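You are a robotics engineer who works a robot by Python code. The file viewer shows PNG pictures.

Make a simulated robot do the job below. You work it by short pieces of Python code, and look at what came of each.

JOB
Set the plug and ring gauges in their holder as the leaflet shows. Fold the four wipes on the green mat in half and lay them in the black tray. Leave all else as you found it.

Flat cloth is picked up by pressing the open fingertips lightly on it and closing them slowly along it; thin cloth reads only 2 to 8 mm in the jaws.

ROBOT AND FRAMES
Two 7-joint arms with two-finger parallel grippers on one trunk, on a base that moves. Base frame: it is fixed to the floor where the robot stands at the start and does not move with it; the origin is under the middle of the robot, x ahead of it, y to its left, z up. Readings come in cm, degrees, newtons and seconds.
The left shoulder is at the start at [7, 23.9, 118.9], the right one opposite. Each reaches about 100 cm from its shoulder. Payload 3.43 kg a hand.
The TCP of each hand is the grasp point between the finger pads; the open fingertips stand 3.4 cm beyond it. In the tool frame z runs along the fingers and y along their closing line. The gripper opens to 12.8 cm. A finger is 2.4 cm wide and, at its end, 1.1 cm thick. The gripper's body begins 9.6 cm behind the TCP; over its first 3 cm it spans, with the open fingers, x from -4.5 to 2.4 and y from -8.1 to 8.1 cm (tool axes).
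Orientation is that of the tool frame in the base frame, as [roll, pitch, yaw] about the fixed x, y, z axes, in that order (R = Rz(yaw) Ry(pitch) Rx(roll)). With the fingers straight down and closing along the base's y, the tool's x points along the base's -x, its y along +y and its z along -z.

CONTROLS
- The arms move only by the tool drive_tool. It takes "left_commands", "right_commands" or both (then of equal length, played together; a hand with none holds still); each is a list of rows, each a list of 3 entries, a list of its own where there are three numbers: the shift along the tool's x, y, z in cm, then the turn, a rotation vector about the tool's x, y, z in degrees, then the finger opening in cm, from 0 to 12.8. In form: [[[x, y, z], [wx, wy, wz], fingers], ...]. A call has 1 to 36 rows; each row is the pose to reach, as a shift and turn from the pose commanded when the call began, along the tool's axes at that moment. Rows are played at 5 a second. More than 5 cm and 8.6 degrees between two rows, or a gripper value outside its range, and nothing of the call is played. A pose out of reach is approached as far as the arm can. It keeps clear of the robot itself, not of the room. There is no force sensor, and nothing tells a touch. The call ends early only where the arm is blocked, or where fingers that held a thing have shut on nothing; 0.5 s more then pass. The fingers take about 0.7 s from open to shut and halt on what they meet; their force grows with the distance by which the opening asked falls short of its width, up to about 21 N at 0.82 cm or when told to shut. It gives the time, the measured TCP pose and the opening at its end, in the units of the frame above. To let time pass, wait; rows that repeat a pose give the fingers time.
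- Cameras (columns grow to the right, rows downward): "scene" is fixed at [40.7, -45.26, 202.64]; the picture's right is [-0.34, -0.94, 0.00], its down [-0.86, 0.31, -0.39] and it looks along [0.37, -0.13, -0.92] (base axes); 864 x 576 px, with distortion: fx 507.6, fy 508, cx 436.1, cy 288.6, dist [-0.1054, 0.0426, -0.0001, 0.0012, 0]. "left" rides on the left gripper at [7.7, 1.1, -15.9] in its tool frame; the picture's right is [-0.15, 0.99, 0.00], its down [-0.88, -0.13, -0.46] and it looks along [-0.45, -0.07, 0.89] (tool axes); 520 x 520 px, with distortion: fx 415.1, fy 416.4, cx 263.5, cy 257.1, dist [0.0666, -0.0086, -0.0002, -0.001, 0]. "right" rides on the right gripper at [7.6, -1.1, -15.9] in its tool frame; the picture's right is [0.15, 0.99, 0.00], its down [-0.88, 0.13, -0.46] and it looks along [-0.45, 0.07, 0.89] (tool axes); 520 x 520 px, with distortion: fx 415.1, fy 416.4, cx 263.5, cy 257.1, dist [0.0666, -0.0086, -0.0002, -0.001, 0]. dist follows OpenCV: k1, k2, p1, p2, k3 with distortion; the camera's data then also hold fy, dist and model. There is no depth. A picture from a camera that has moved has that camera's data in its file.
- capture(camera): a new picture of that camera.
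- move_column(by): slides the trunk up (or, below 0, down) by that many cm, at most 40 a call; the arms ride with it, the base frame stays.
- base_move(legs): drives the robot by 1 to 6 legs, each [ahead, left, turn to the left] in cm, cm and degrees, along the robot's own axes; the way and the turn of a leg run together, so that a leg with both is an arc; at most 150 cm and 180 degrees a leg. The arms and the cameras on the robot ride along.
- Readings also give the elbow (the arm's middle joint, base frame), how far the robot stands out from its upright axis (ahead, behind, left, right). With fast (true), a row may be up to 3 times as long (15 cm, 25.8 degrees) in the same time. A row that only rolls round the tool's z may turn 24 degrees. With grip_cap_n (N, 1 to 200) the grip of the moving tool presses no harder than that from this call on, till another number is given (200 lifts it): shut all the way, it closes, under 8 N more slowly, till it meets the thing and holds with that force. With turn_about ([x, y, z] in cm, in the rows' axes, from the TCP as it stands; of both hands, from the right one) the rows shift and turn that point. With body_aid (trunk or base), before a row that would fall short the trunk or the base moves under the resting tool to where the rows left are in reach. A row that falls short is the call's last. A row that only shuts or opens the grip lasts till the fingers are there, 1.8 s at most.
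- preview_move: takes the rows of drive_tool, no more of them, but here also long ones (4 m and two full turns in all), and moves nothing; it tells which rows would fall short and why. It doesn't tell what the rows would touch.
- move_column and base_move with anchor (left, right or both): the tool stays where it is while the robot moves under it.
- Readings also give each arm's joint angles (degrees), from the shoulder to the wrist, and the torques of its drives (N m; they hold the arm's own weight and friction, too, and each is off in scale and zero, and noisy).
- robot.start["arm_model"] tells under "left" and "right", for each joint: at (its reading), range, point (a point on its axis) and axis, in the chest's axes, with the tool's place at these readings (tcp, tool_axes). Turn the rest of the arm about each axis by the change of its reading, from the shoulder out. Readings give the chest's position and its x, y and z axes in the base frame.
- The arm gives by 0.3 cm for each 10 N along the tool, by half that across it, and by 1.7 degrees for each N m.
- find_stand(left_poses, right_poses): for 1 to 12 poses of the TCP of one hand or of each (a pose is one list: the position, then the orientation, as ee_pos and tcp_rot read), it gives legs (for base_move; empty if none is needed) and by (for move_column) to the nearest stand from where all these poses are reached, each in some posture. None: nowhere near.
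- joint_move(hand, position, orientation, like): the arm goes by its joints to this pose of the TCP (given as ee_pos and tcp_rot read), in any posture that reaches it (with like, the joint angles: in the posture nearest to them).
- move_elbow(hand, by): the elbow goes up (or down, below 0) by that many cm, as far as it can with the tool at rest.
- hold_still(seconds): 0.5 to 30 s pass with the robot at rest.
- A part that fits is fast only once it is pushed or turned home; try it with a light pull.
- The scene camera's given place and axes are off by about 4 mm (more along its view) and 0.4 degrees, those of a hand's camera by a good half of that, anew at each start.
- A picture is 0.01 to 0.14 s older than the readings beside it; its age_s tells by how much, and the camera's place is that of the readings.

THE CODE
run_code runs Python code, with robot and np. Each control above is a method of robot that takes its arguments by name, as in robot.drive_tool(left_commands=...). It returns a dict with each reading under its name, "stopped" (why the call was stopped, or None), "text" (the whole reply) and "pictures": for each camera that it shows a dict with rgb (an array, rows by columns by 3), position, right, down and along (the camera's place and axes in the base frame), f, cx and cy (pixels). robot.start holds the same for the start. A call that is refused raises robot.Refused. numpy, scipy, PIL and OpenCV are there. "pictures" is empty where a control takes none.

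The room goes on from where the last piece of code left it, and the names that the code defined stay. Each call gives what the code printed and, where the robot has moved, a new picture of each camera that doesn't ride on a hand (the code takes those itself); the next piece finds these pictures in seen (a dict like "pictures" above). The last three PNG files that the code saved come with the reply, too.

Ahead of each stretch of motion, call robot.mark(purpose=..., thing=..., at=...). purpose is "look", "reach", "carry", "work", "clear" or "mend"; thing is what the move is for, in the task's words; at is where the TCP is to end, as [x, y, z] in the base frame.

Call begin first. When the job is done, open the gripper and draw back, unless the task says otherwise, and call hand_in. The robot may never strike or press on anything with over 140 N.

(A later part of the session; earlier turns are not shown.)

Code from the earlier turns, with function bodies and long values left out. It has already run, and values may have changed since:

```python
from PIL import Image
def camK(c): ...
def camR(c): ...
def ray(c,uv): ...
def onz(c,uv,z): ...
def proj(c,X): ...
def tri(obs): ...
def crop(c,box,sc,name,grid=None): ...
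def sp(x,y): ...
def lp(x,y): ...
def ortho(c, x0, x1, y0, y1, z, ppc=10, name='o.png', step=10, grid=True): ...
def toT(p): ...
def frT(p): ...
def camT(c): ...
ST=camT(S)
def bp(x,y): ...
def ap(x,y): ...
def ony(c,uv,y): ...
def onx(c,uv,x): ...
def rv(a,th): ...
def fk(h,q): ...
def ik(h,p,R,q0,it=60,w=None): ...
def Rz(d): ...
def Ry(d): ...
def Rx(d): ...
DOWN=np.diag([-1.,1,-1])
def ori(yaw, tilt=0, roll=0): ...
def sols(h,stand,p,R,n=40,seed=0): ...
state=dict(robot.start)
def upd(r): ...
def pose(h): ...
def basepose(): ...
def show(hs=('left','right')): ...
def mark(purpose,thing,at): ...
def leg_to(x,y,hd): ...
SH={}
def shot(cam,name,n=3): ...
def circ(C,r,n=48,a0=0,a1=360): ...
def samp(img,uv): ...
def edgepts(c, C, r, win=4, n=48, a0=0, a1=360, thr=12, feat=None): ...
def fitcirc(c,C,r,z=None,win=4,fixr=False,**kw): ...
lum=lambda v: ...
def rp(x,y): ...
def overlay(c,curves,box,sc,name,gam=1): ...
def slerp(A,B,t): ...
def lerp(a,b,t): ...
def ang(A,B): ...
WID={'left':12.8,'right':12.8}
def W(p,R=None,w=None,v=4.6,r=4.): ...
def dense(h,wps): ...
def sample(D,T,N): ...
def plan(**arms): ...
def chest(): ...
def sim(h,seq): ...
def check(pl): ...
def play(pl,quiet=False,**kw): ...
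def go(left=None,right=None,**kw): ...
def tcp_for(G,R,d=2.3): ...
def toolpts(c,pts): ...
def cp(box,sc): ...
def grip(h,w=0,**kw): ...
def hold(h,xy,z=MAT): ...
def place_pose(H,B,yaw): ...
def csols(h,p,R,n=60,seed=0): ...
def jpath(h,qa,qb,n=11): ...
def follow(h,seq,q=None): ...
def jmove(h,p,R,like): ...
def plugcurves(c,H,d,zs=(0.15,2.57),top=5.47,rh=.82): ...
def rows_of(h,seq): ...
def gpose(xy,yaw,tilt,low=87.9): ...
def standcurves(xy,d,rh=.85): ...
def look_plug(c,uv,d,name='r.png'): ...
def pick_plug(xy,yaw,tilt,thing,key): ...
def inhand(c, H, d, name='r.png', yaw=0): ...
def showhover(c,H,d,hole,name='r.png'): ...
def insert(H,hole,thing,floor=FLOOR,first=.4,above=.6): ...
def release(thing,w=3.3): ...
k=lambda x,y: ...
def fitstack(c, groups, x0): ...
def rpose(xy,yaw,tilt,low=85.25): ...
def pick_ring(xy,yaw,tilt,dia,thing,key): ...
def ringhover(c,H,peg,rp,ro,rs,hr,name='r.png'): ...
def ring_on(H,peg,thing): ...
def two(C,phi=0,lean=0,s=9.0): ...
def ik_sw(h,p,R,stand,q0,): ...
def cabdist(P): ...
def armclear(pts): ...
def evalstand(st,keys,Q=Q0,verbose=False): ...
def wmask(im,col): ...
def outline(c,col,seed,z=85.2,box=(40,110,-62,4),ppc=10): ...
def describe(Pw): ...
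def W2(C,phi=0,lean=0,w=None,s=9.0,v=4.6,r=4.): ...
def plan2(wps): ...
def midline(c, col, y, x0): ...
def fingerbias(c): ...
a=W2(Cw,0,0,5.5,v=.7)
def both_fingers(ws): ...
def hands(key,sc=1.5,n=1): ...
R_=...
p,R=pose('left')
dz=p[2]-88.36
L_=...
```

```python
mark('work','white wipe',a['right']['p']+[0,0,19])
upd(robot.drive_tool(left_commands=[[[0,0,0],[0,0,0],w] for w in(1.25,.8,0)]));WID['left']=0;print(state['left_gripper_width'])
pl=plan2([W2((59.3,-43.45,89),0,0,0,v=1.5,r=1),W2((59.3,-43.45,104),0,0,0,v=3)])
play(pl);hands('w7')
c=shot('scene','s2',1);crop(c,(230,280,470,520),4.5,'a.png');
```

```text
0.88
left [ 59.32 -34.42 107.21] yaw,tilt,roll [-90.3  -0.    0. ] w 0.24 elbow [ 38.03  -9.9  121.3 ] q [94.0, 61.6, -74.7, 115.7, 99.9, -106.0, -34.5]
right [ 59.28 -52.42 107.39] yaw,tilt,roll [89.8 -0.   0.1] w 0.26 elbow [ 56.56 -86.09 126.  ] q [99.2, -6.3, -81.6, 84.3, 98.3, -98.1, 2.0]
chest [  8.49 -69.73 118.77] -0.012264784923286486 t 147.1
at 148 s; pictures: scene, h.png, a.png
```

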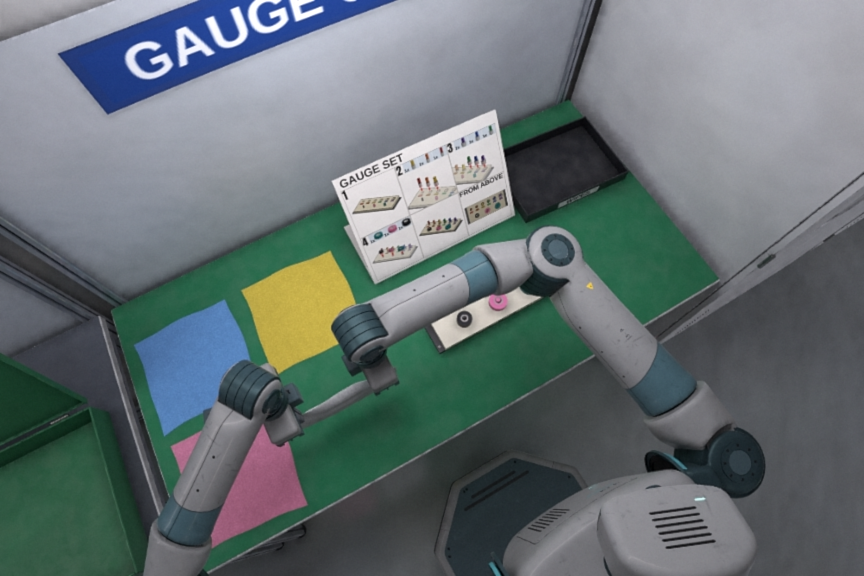

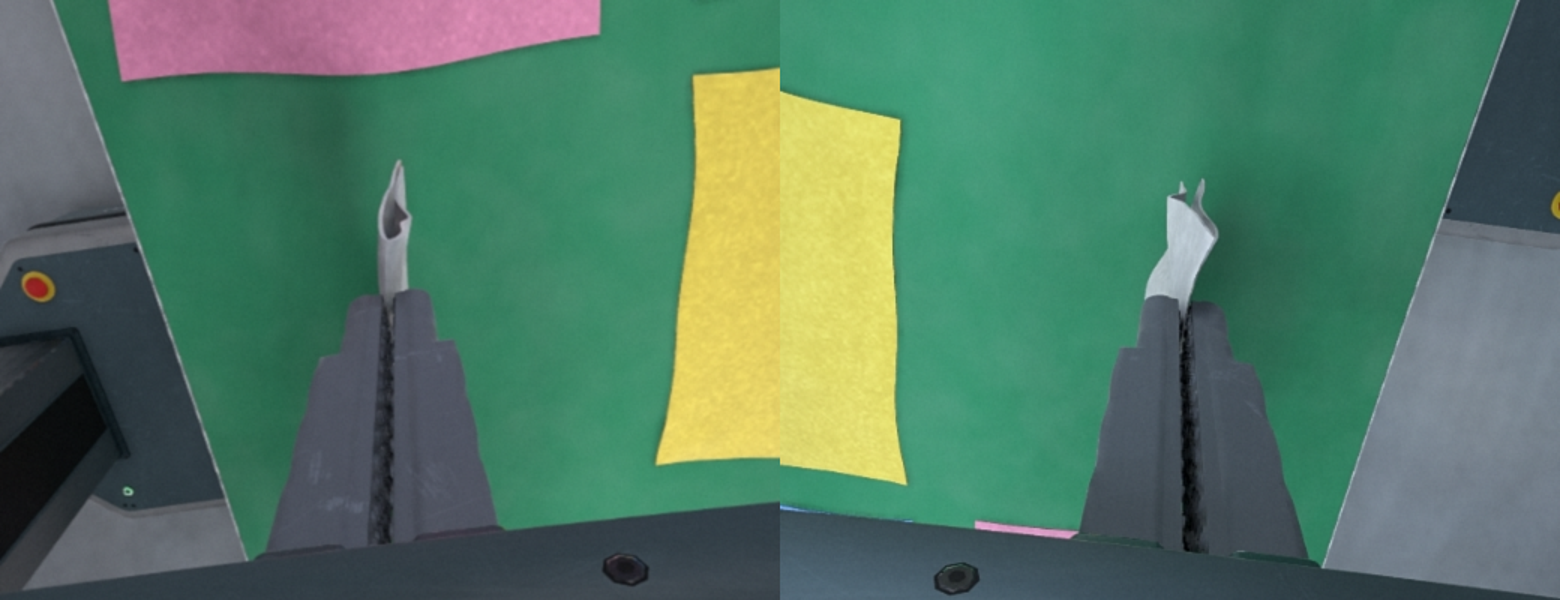

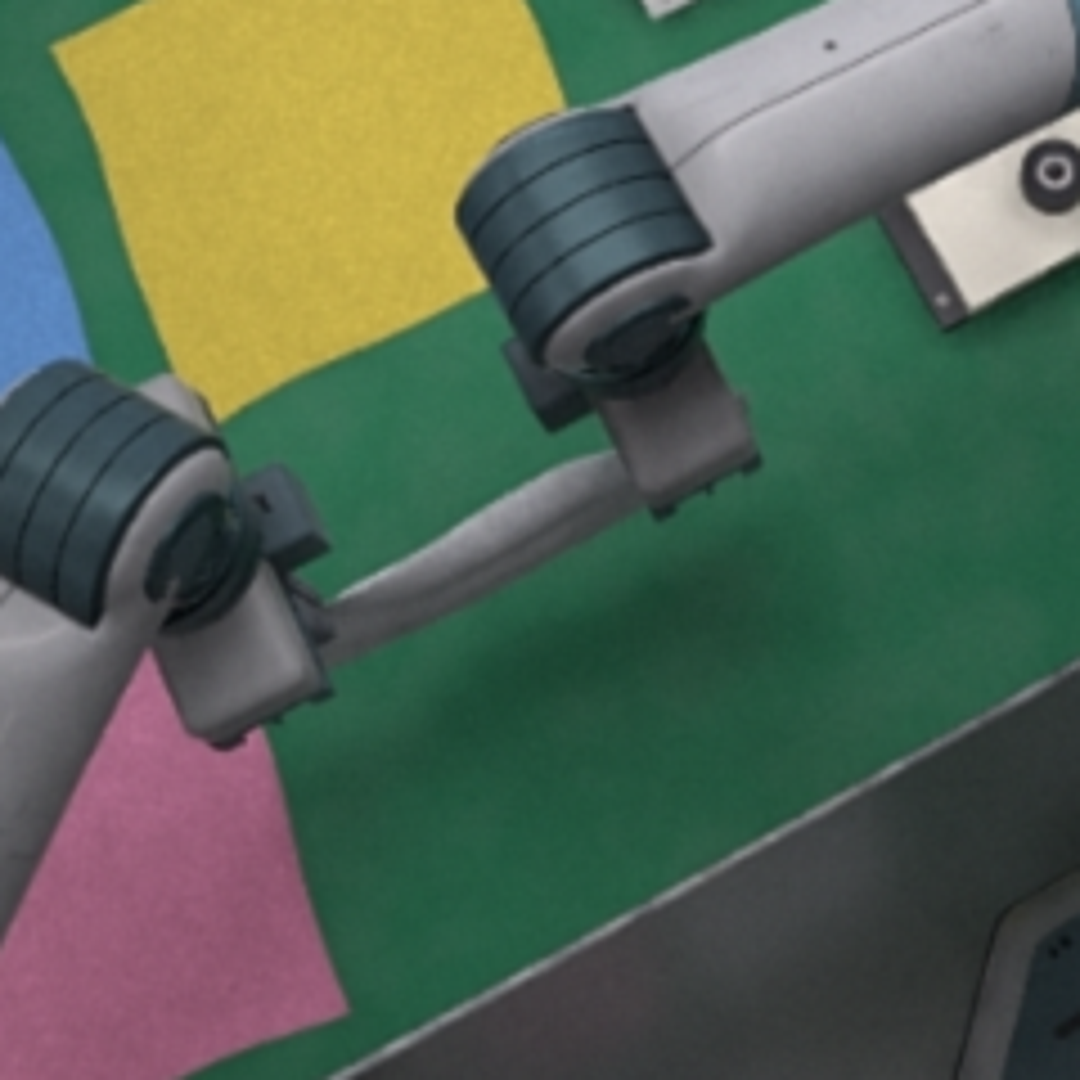

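```python
def centre():
    (pl_,Rl),(pr,Rr)=pose('left'),pose('right');tl=pl_+3.4*Rl[:,2];tr=pr+3.4*Rr[:,2]
    A=slerp(Rl@(Rz(-90)@DOWN).T,Rr@(Rz(90)@DOWN).T,.5)
    return (tl+tr)/2,A,np.linalg.norm(tl-tr)/2
_pose=pose
def pose(h):
    if h=='mid': C,A,s=centre();return C,A
    return _pose(h)
def M(C,phi=0,lean=0,w=None,v=3.8,r=4.): return W(C,Rz(phi)@Ry(-lean),w,v,r)
def plan2c(wps,s=9.0,s0=None):
    WID['mid']=WID['right'];D,T=dense('mid',wps);N=max(1,int(np.ceil(T[-1])));seq=sample(D,T,N);out={'left':[],'right':[]}
    C0,A0,sm=centre()
    for h,sg in(('left',1),('right',-1)):
        p0,R0=pose(h);Rn=A0@Rz(-90*sg)@DOWN;dp=p0-(C0+A0@[0,sg*s,0]-3.4*Rn[:,2]);dR=R0@Rn.T
        for i,(C,A,w) in enumerate(seq):
            f=max(0,1-(i+1)/min(N,4));R=A@Rz(-90*sg)@DOWN
            out[h].append((C+A@[0,sg*s,0]-3.4*R[:,2]+f*dp,slerp(np.eye(3),dR,f)@R,w))
    return out
TRAYSTAND=(24,-73,-30)
def carry_pose():
    # the place, relative to the robot, that ends in front of the tray after the drive
    rel=Rz(-TRAYSTAND[2])@(np.array([74,-106,0.])-[*TRAYSTAND[:2],0]);c,h0=basepose();b=c-Rz(h0)@[.4,0,0]
    C=b+Rz(h0)@rel;C[2]=105.5;return C,h0+12
C,phi=carry_pose();print(C,phi)
pl=plan2c([M(C,phi,15,0)])
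if check(pl):
    mark('carry','white wipe',two((90,-122.6,86),-2.5,30)['right'][0]);play(pl,quiet=True)
    upd(robot.base_move(legs=[leg_to(*TRAYSTAND)]));show();print(centre()[0]);hands('w8')
```

```text
[ 67.89 -73.33 105.5 ] 11.987735215076713
left rows 10 ikerr 0.01 q [  99.   21.  -80.  109.   87. -102.    9.] elbow end [ 56. -33. 125.] min [ 39. -33. 121.] max [ 56. -10. 125.] wrist [ 59. -66. 132.]
right rows 10 ikerr 0.02 q [ 98.  34. -80. 109.  87. -94. -28.] elbow end [  52. -115.  125.] min [  52. -115.  125.] max [ 57. -87. 126.] wrist [ 63. -84. 132.]
every row is in reach
left [ 76.03 -97.03 108.71] yaw,tilt,roll [-108.     0.1   14.9] w 0.24 elbow [ 83.18 -64.14 127.  ] q [101.1, 22.6, -82.9, 110.2, 88.5, -99.4, 9.0]
right [  70.43 -114.16  108.69] yaw,tilt,roll [ 72.1   0.2 -15.3] w 0.26 elbow [  39.34 -134.    124.6 ] q [98.0, 33.7, -80.0, 109.5, 87.2, -94.4, -26.6]
chest [ 24.31 -73.34 118.73] -30.02471914607248 t 153.8
[  74.07 -105.87  105.42]
at 154 s; pictures: scene, h.png
```

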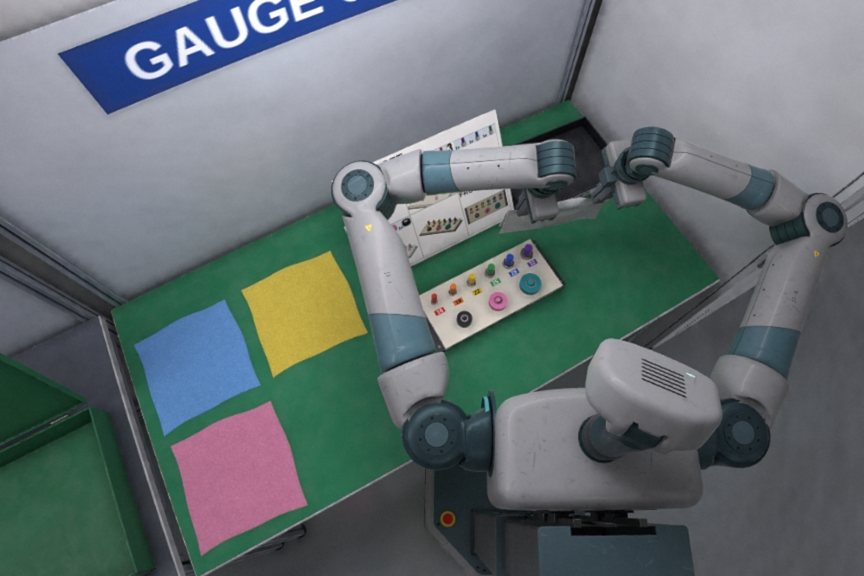

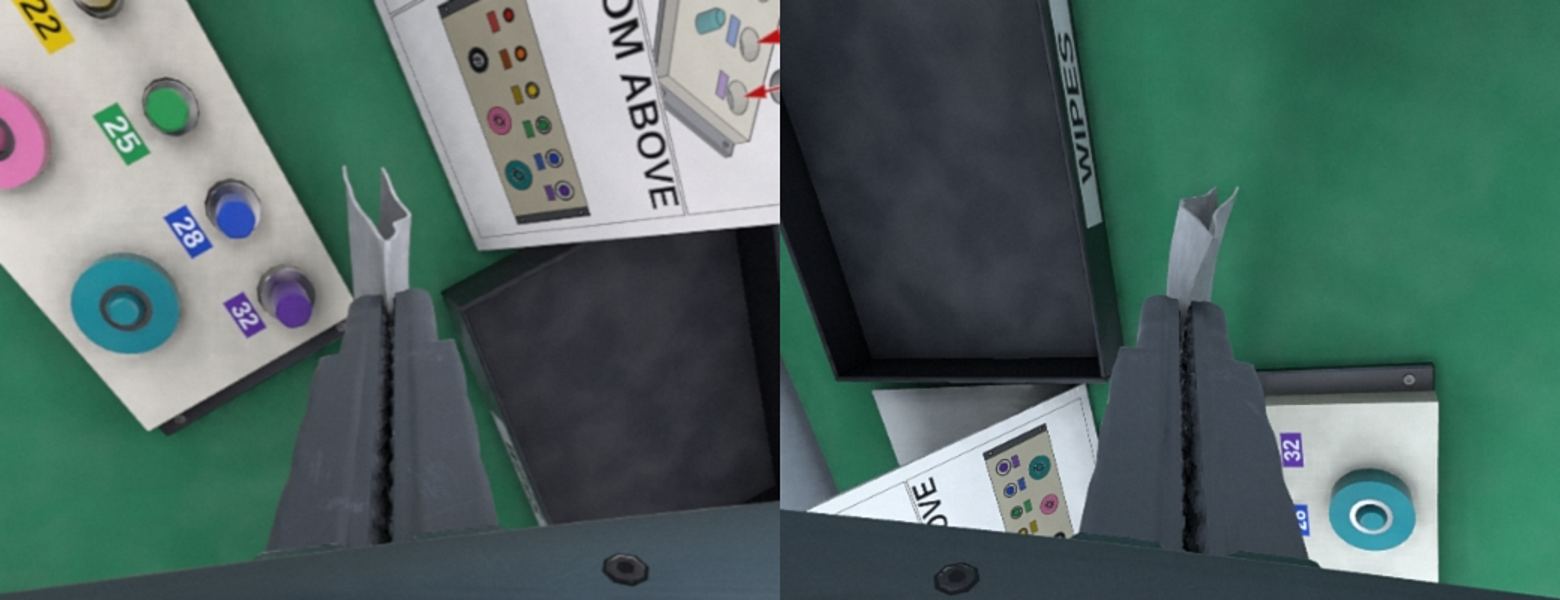

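```python
c=shot('scene','s3',3);crop(c,(480,170,640,260),8,'a.png')
cl,cr=SH['w8l'],SH['w8r'];kl=lambda x,y:(x/1.5-.5,y/1.5-.5);kr=lambda x,y:((x-780)/1.5-.5,y/1.5-.5)
print('leaflet foot',onz(cl,kl(480,249),85),onz(cr,kr(1087,385),85),'back foot',onz(cr,kr(873,391),85))
print('tray',onz(cl,kl(444,291),89),onz(cr,kr(1108,382),89),onz(cr,kr(836,380),89))
F=onz(cl,kl(480,249),85);print('top corner',ony(ST,ap(85,270),F[1]+.35))
print('corners',tri([(cl,kl(345,167)),(c,(499,232))]),tri([(cr,kr(1238,187)),(c,(597,218))]))
```

```text
leaflet foot [  85.71 -104.52   85.  ] [  85.49 -103.88   85.  ] back foot [ 104.85 -104.12   85.  ]
tray [  81.6  -104.12   89.  ] [  81.84 -105.74   89.  ] [ 103.71 -106.82   89.  ]
top corner [ 100.95 -104.17  111.21]
corners (array([ 78.93, -93.75,  95.47]), [0.11, 0.11]) (array([  70.75, -117.49,   94.88]), [0.15, 0.15])
at 155 s; pictures: a.png
```

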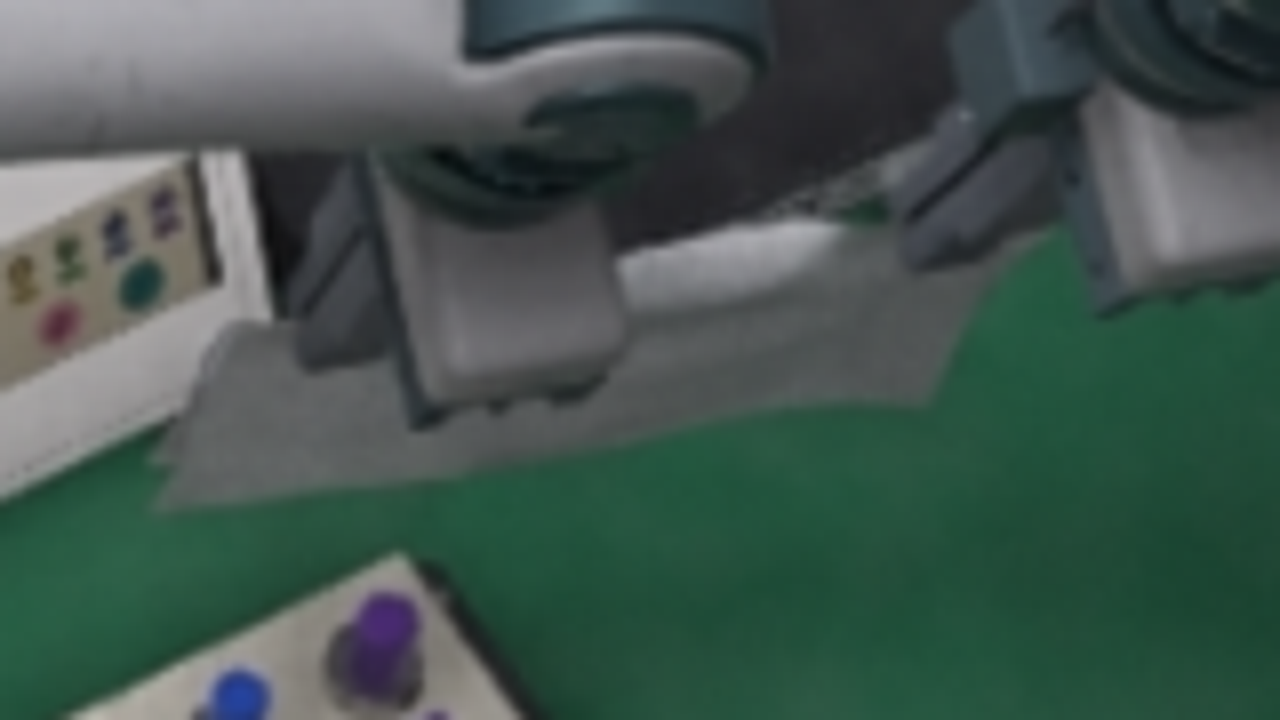

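```python
pl=plan2c([M((80,-120,103.5),-6,25,r=6),M((94.5,-122.8,101),-2.5,35,r=3),M((97.3,-122.9,96.6),-2.5,35,v=2)])
if check(pl):
    play(pl);hands('w9');c=shot('scene','s4',2);crop(c,(480,60,720,260),5,'a.png')
```

```text
left rows 12 ikerr 0.02 q [ 94.   0. -98.  58.  62. -83.  -1.] elbow end [ 78. -80. 121.] min [ 78. -80. 121.] max [ 83. -65. 127.] wrist [  82. -113.  119.]
right rows 12 ikerr 0.01 q [ 85.  20. -77.  51.  78. -61. -87.] elbow end [  48. -128.  116.] min [  36. -136.  116.] max [  48. -128.  124.] wrist [  81. -131.  119.]
every row is in reach
left [  95.68 -113.84   99.42] yaw,tilt,roll [-92.5  -0.1  35.1] w 0.24 elbow [ 77.66 -79.37 121.6 ] q [94.4, 1.0, -98.2, 60.5, 62.4, -83.8, -0.1]
right [  94.92 -131.78   99.44] yaw,tilt,roll [ 87.6  -0.1 -34.8] w 0.26 elbow [  47.31 -128.36  116.  ] q [85.2, 20.8, -76.6, 53.5, 76.6, -61.6, -85.7]
chest [ 24.37 -73.41 118.67] -30.011965427157232 t 158.0
at 159 s; pictures: scene, h.png, a.png
```

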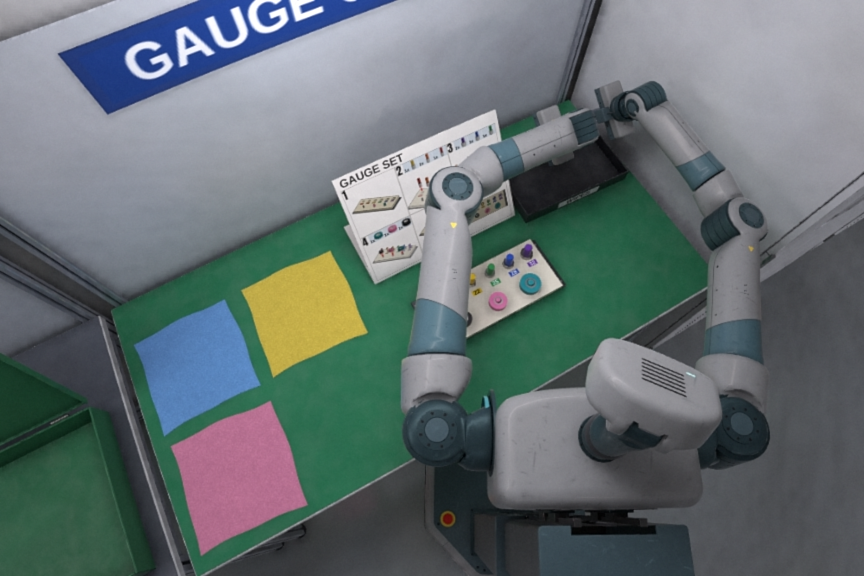

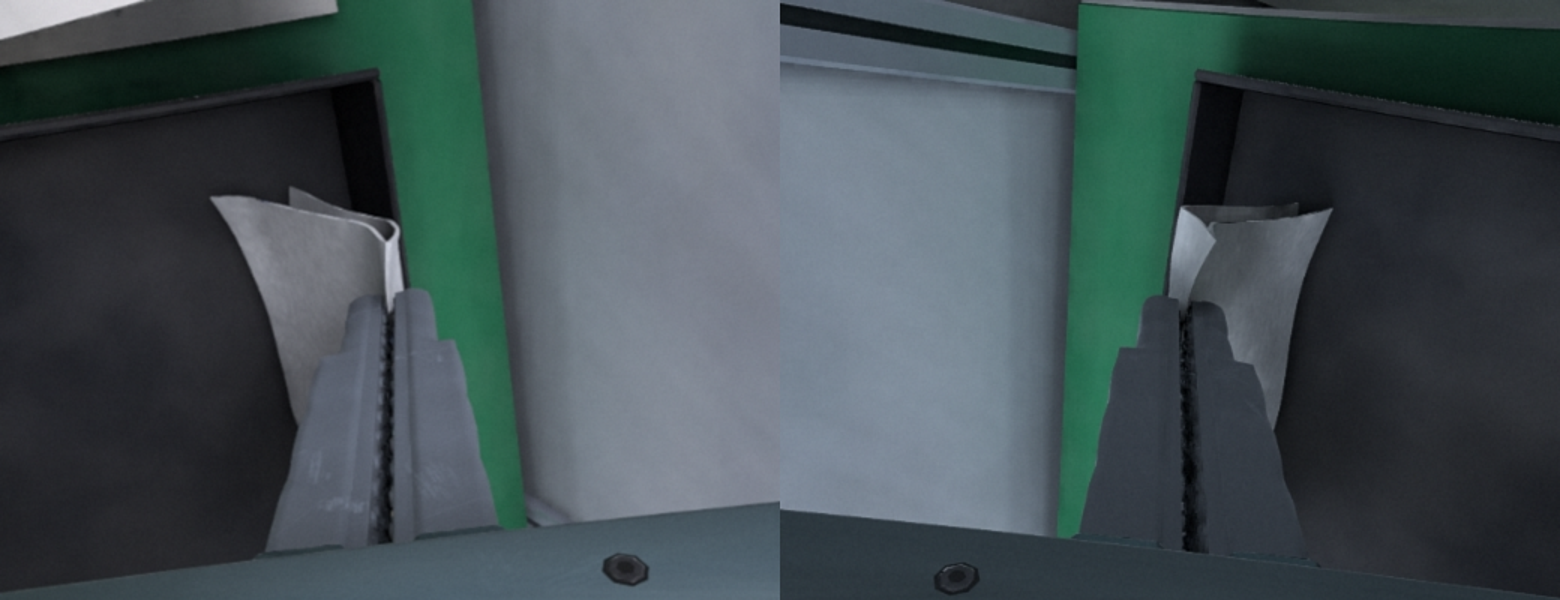

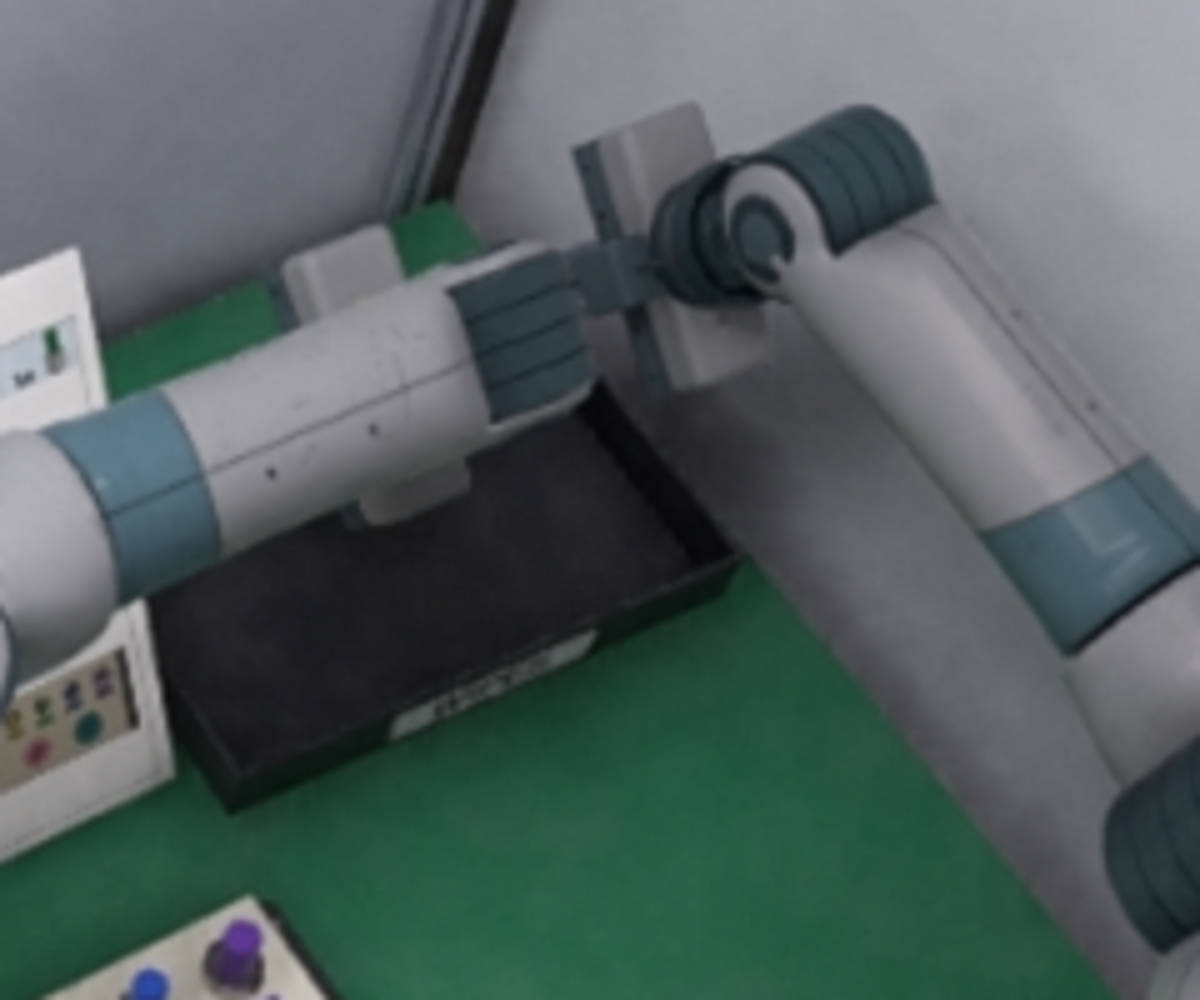

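```python
cl,cr=SH['w9l'],SH['w9r']
for z in(85.8,86.3,86.8): print(z,onz(cl,kl(211,197),z),onz(cl,kl(290,187),z),onz(cr,kr(1333,208),z),onz(cr,kr(1298,203),z))
print('tray floor corner',onz(cl,kl(331,88),85.3),onz(cr,kr(1243,90),85.3),'rim',onz(cl,kl(378,69),89),onz(cr,kr(1197,70),89))
```

```text
85.8 [  96.35 -110.06   85.8 ] [  99.99 -110.59   85.8 ] [  96.3  -135.02   85.8 ] [  97.96 -134.93   85.8 ]
86.3 [  96.19 -109.99   86.3 ] [  99.76 -110.5    86.3 ] [  96.12 -135.09   86.3 ] [  97.75 -135.     86.3 ]
86.8 [  96.03 -109.91   86.8 ] [  99.54 -110.41   86.8 ] [  95.94 -135.17   86.8 ] [  97.53 -135.08   86.8 ]
tray floor corner [ 103.44 -107.15   85.3 ] [ 101.87 -139.11   85.3 ] rim [ 103.69 -106.72   89.  ] [ 102.07 -139.62   89.  ]
at 159 s; pictures: none, as the robot has not moved
```

```python
pl=plan2c([M((99.4,-123,96.2),-2.5,35,v=1.5,r=.7),M((99.2,-123,94.9),-2.5,35,v=1,r=.7),M((96,-122.9,94.2),-2.5,35,v=1.3,r=1.5),M((93.2,-122.75,91.4),-2.5,35,v=1.5)])
if check(pl):
    play(pl);hands('w10')
```

```text
left rows 9 ikerr 0.02 q [  91.    1. -100.   66.   60.  -84.    7.] elbow end [ 78. -80. 119.] min [ 77. -80. 119.] max [ 78. -80. 121.] wrist [  78. -113.  114.]
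right rows 9 ikerr 0.01 q [ 80.  27. -78.  65.  73. -58. -80.] elbow end [  44. -131.  113.] min [  44. -131.  113.] max [  50. -126.  116.] wrist [  77. -131.  114.]
every row is in reach
left [  91.69 -113.67   94.19] yaw,tilt,roll [-92.5  -0.1  35.2] w 0.24 elbow [ 77.88 -79.2  118.6 ] q [90.4, 1.3, -99.3, 67.5, 58.5, -85.1, 7.7]
right [  90.89 -131.65   94.13] yaw,tilt,roll [ 87.5   0.2 -35.5] w 0.26 elbow [  42.95 -131.63  112.9 ] q [80.5, 28.0, -78.9, 66.2, 73.0, -57.3, -78.6]
chest [ 24.31 -73.43 118.73] -30.011965427157232 t 161.2
at 161 s; pictures: scene, h.png
```

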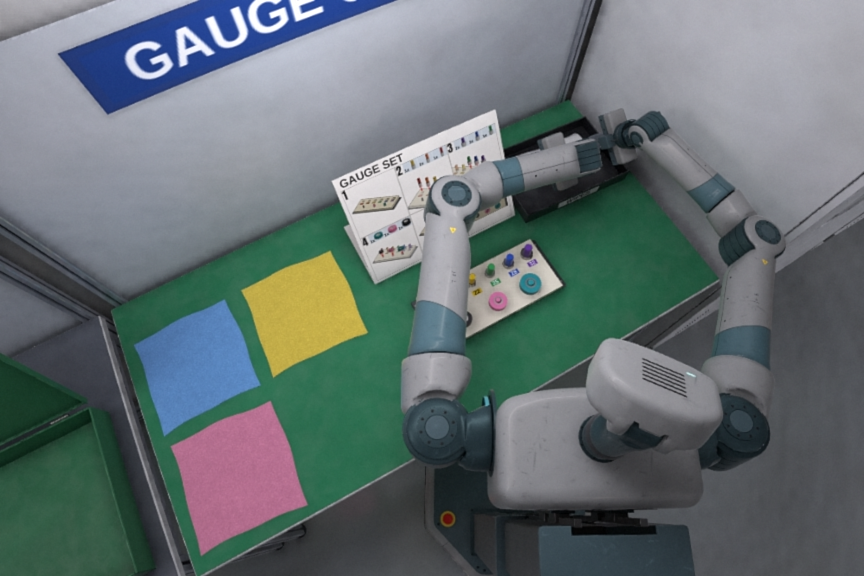

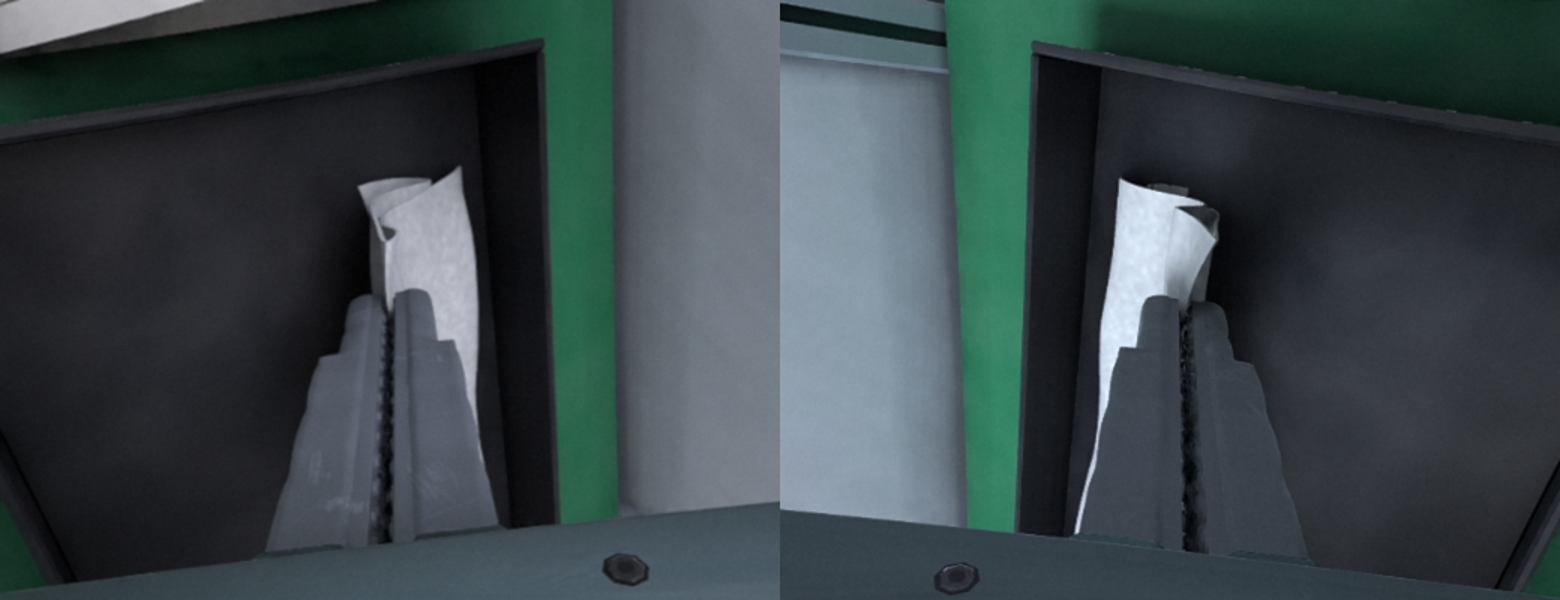

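```python
cl,cr=shot('left','w10l',4),shot('right','w10r',4)
g_=lambda c:(255*(c['rgb']/255.)**.7).astype('u1')
a_=crop(g_(cl),(215,90,345,230),6,'t.png');b_=crop(g_(cr),(195,90,325,230),6,'t.png');Image.fromarray(np.hstack([np.array(a_),np.array(b_)])).save('h.png')
for nm,c,p_ in[('L low',cl,kl(358,186)),('L bulge',cl,kl(430,180)),('L up',cl,kl(461,167)),('R up',cr,kr(1120,178)),('R low',cr,kr(1188,187))]: print(nm,onz(c,p_,85.5),onz(c,p_,86.5))
```

```text
L low [  96.65 -110.27   85.5 ] [  96.07 -110.07   86.5 ]
L bulge [ 100.18 -110.96   85.5 ] [  99.45 -110.72   86.5 ]
L up [ 101.94 -110.87   85.5 ] [ 101.13 -110.64   86.5 ]
R up [ 100.36 -134.98   85.5 ] [  99.54 -135.16   86.5 ]
R low [  96.78 -135.23   85.5 ] [  96.13 -135.4    86.5 ]
at 161 s; pictures: t.png, h.png
```

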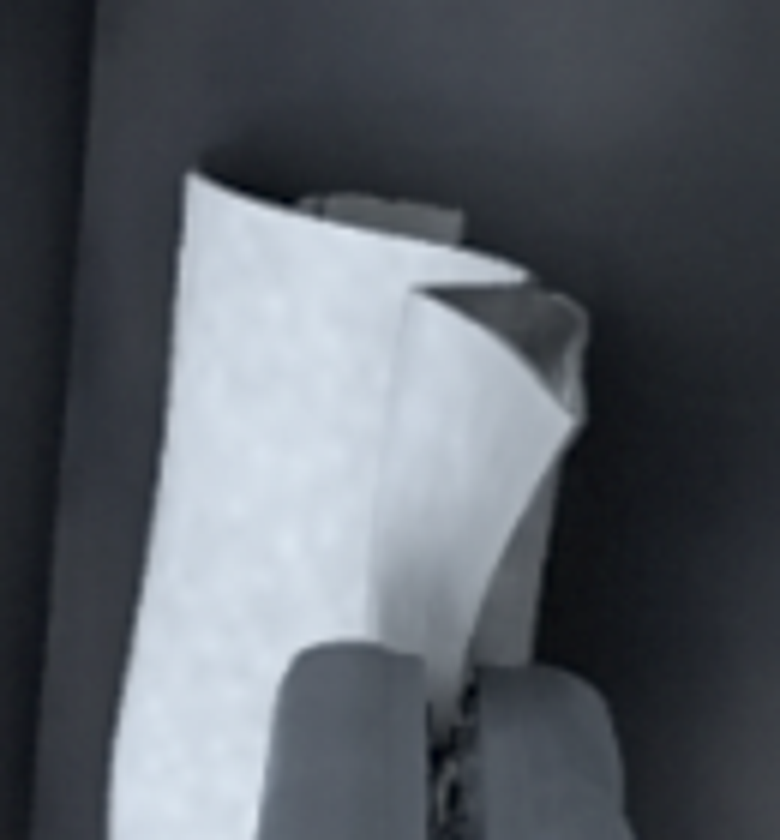

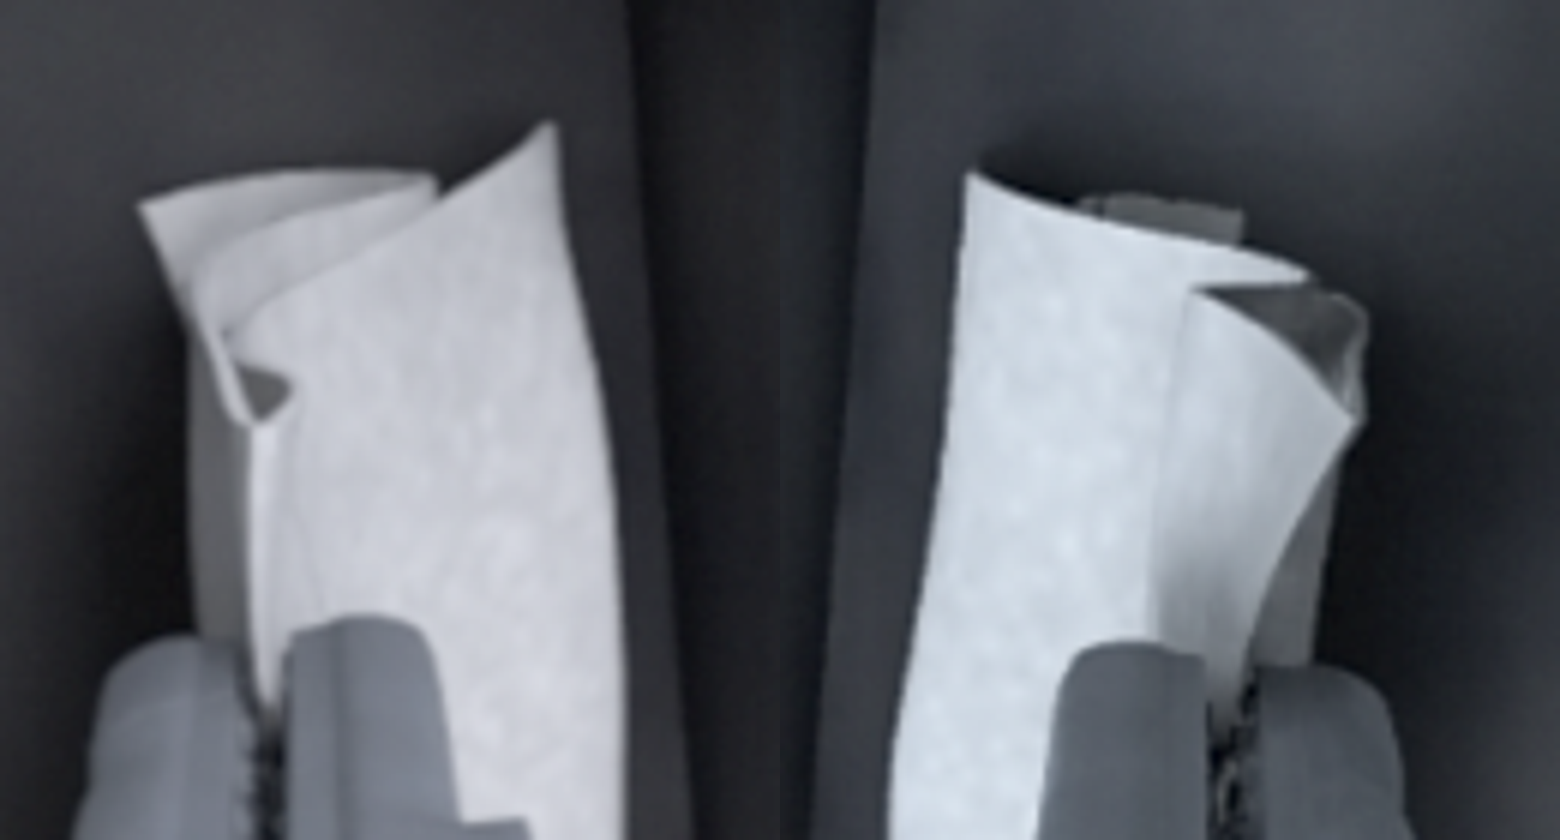

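```python
pl=plan2c([M((96,-122.9,100),-2.5,45,r=3),M((104.8,-123.3,101.2),-2.5,58,r=1.5),M((105,-123.3,97.3),-2.5,58,v=2)])
ok=check(pl)
for h in pl:
    q=None;Q=[]
    for s_ in pl[h]: q,b=follow(h,[s_],q);Q.append(q)
    print(np.array(Q).round(0)[::2])
```

```text
left rows 8 ikerr 0.01 q [  92.   -1. -108.   56.   42.  -77.    9.] elbow end [ 77. -81. 119.] min [ 77. -81. 119.] max [ 78. -79. 123.] wrist [  83. -113.  112.]
right rows 8 ikerr 0.01 q [ 78.  19. -73.  49.  72. -34. -89.] elbow end [  48. -127.  111.] min [  43. -132.  111.] max [  48. -127.  115.] wrist [  82. -131.  112.]
every row is in reach
[[  91.    1.  -99.   66.   58.  -85.    7.]
 [  95.    1. -100.   68.   55.  -87.    8.]
 [  96.   -0. -105.   62.   47.  -82.    7.]
 [  93.   -1. -108.   57.   42.  -78.    8.]]
[[ 81.  28. -78.  65.  73. -57. -79.]
 [ 83.  28. -76.  67.  72. -54. -78.]
 [ 82.  23. -74.  57.  71. -43. -83.]
 [ 79.  19. -73.  49.  72. -35. -89.]]
at 161 s; pictures: scene
```

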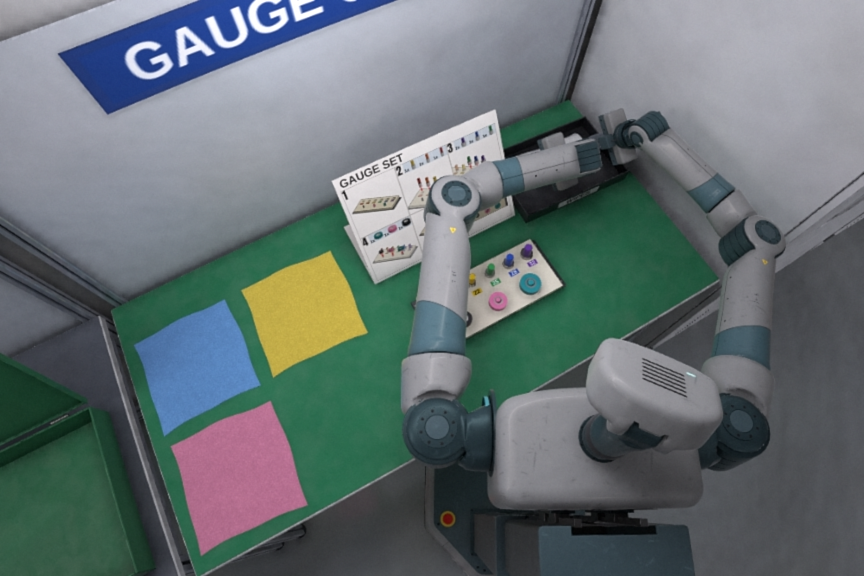

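```python
mark('mend','white wipe',two((106,-123.3,101),-2.5,58)['right'][0])
pl=plan2c([M((96,-122.9,101),-2.5,45,r=3),M((106,-123.3,101.3),-2.5,58,v=3)])
if check(pl):
    play(pl);hands('w11');c=shot('scene','s5',2);crop(c,(480,60,720,260),5,'a.png')
```

```text
left rows 8 ikerr 0.01 q [  95.   -1. -107.   55.   44.  -77.    5.] elbow end [ 77. -81. 121.] min [ 77. -81. 119.] max [ 78. -79. 123.] wrist [  84. -113.  116.]
right rows 8 ikerr 0.02 q [ 81.  17. -72.  46.  74. -37. -91.] elbow end [  49. -126.  113.] min [  43. -132.  113.] max [  49. -126.  115.] wrist [  83. -131.  116.]
every row is in reach
left [ 103.59 -114.14  102.99] yaw,tilt,roll [-92.3   0.2  57.8] w 0.24 elbow [ 77.14 -80.1  121.7 ] q [95.1, -0.4, -106.6, 56.9, 44.3, -78.0, 6.0]
right [ 102.86 -132.26  103.  ] yaw,tilt,roll [ 87.3   0.1 -57.7] w 0.26 elbow [  48.92 -126.49  113.7 ] q [81.7, 17.3, -72.1, 47.1, 73.1, -37.7, -89.3]
chest [ 24.37 -73.41 118.72] -30.00662035965102 t 163.7
at 164 s; pictures: scene, h.png, a.png
```

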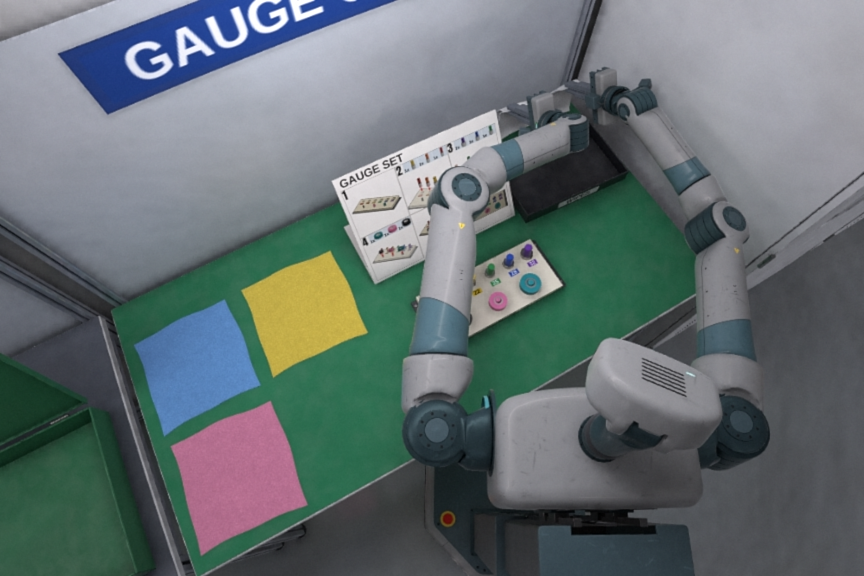

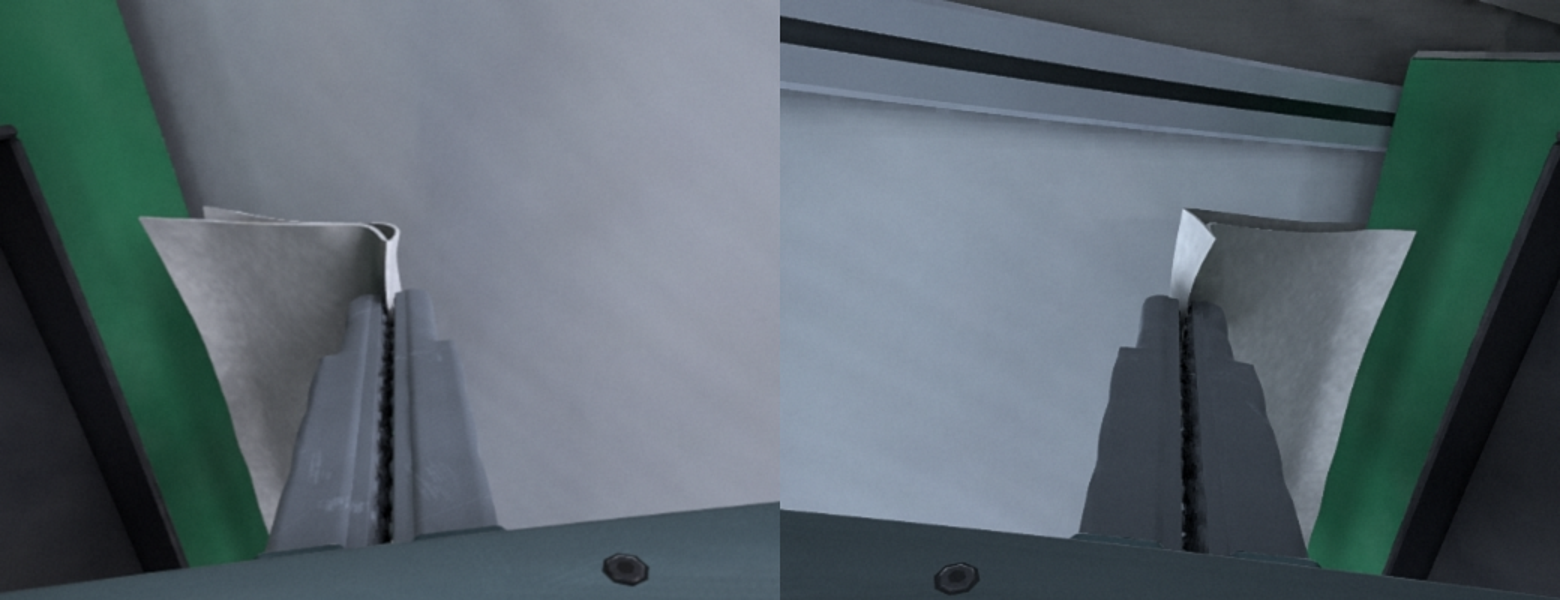

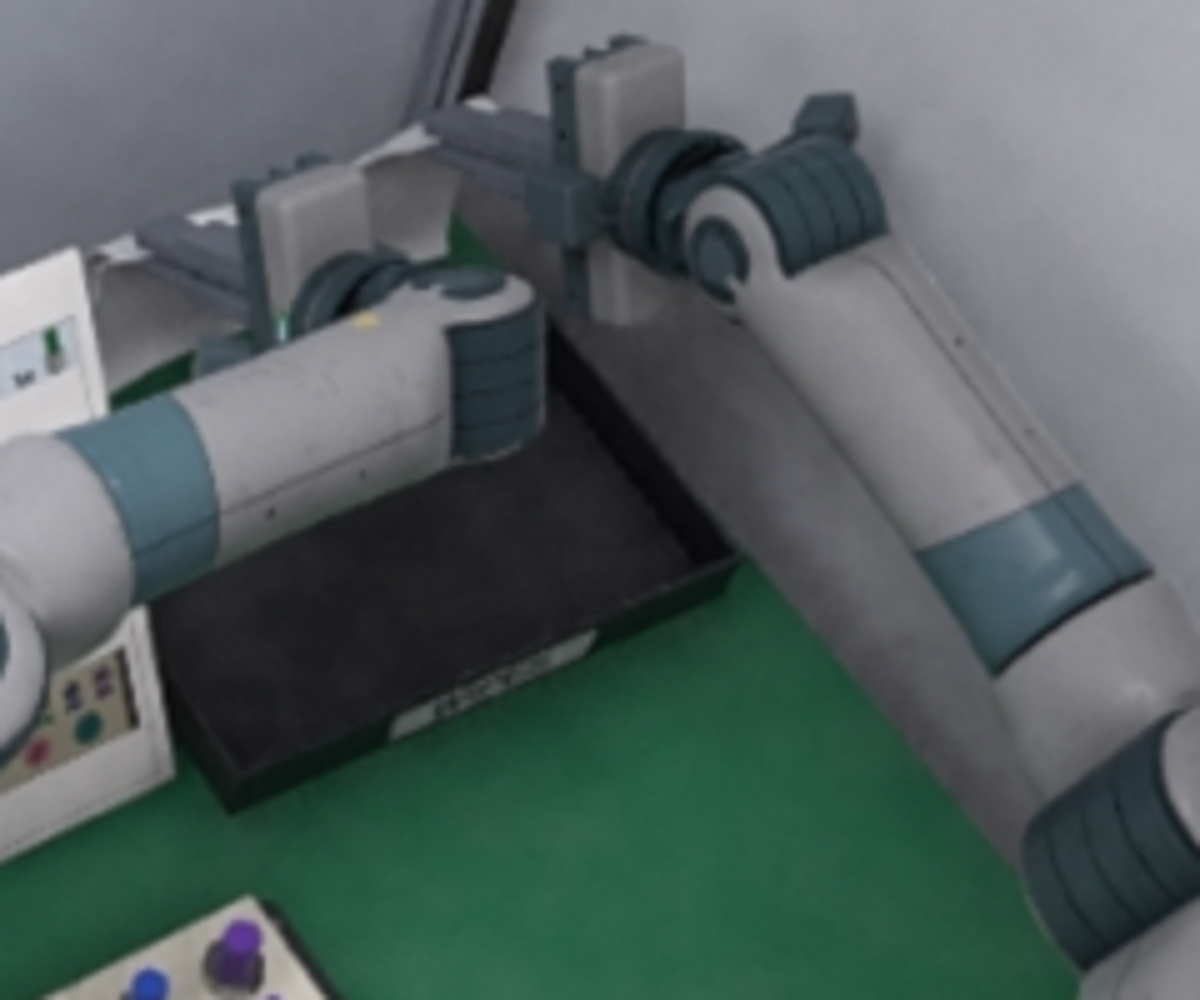

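```python
cl,cr=SH['w11l'],SH['w11r']
print(tri([(cr,kr(1416,231)),(SH['s5'],(480+447/5-.5,60+257/5-.5))]))
print(ony(cl,kl(139,217),-110.7),ony(cl,kl(203,207),-110.9),ony(cr,kr(1416,231),-135.5))
for z in(90.5,91,91.5,92): print(z,onz(cl,kl(139,217),z),onz(cl,kl(203,207),z),onz(cr,kr(1416,231),z))
```

```text
(array([ 106.09, -135.43,   89.48]), [0.03, 0.03])
[ 106.76 -110.7    89.23] [ 108.83 -110.9    90.66] [ 105.75 -135.5    89.91]
90.5 [ 105.89 -110.44   90.5 ] [ 108.96 -110.93   90.5 ] [ 105.32 -135.6    90.5 ]
91 [ 105.55 -110.34   91.  ] [ 108.55 -110.82   91.  ] [ 104.96 -135.69   91.  ]
91.5 [ 105.21 -110.24   91.5 ] [ 108.14 -110.71   91.5 ] [ 104.6  -135.77   91.5 ]
92 [ 104.87 -110.14   92.  ] [ 107.73 -110.6    92.  ] [ 104.25 -135.86   92.  ]
at 164 s; pictures: none, as the robot has not moved
```

```python
def sweep(dz=0,xe=88.6):
    return [M((105.3,-123.25,98.4),-2.5,58,v=2,r=1.2),M((99.5,-123,96.2),-2.5,55,v=2,r=2),M((94,-122.8,92.6+dz*.5),-2.5,47,v=1.8,r=2),M((xe+2,-122.65,89.6+dz),-2.5,40,v=1.3,r=1.2),M((xe,-122.55,86.9+dz),-2.5,35,v=1.2)]
mark('carry','white wipe',two((88.6,-122.55,86.9),-2.5,35)['right'][0])
pl=plan2c(sweep())
if check(pl):
    play(pl);hands('w12')
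```

```text
left rows 16 ikerr 0.02 q [  87.   -0. -101.   72.   56.  -86.   15.] elbow end [ 78. -80. 116.] min [ 77. -81. 116.] max [ 78. -80. 121.] wrist [  74. -113.  109.]
right rows 16 ikerr 0.02 q [ 76.  34. -80.  75.  69. -55. -74.] elbow end [  39. -134.  110.] min [  39. -134.  110.] max [  49. -126.  113.] wrist [  73. -131.  109.]
every row is in reach
left [  86.96 -113.44   89.75] yaw,tilt,roll [-92.7   0.1  35. ] w 0.24 elbow [ 77.53 -79.55 116.2 ] q [87.4, 0.6, -101.3, 73.9, 55.9, -86.4, 15.6]
right [  86.18 -131.45   89.73] yaw,tilt,roll [ 87.5  -0.  -34.8] w 0.26 elbow [  38.65 -133.89  110.5 ] q [76.3, 34.1, -80.0, 76.4, 68.7, -55.6, -73.2]
chest [ 24.27 -73.43 118.76] -30.011965427157232 t 168.3
at 168 s; pictures: scene, h.png
```

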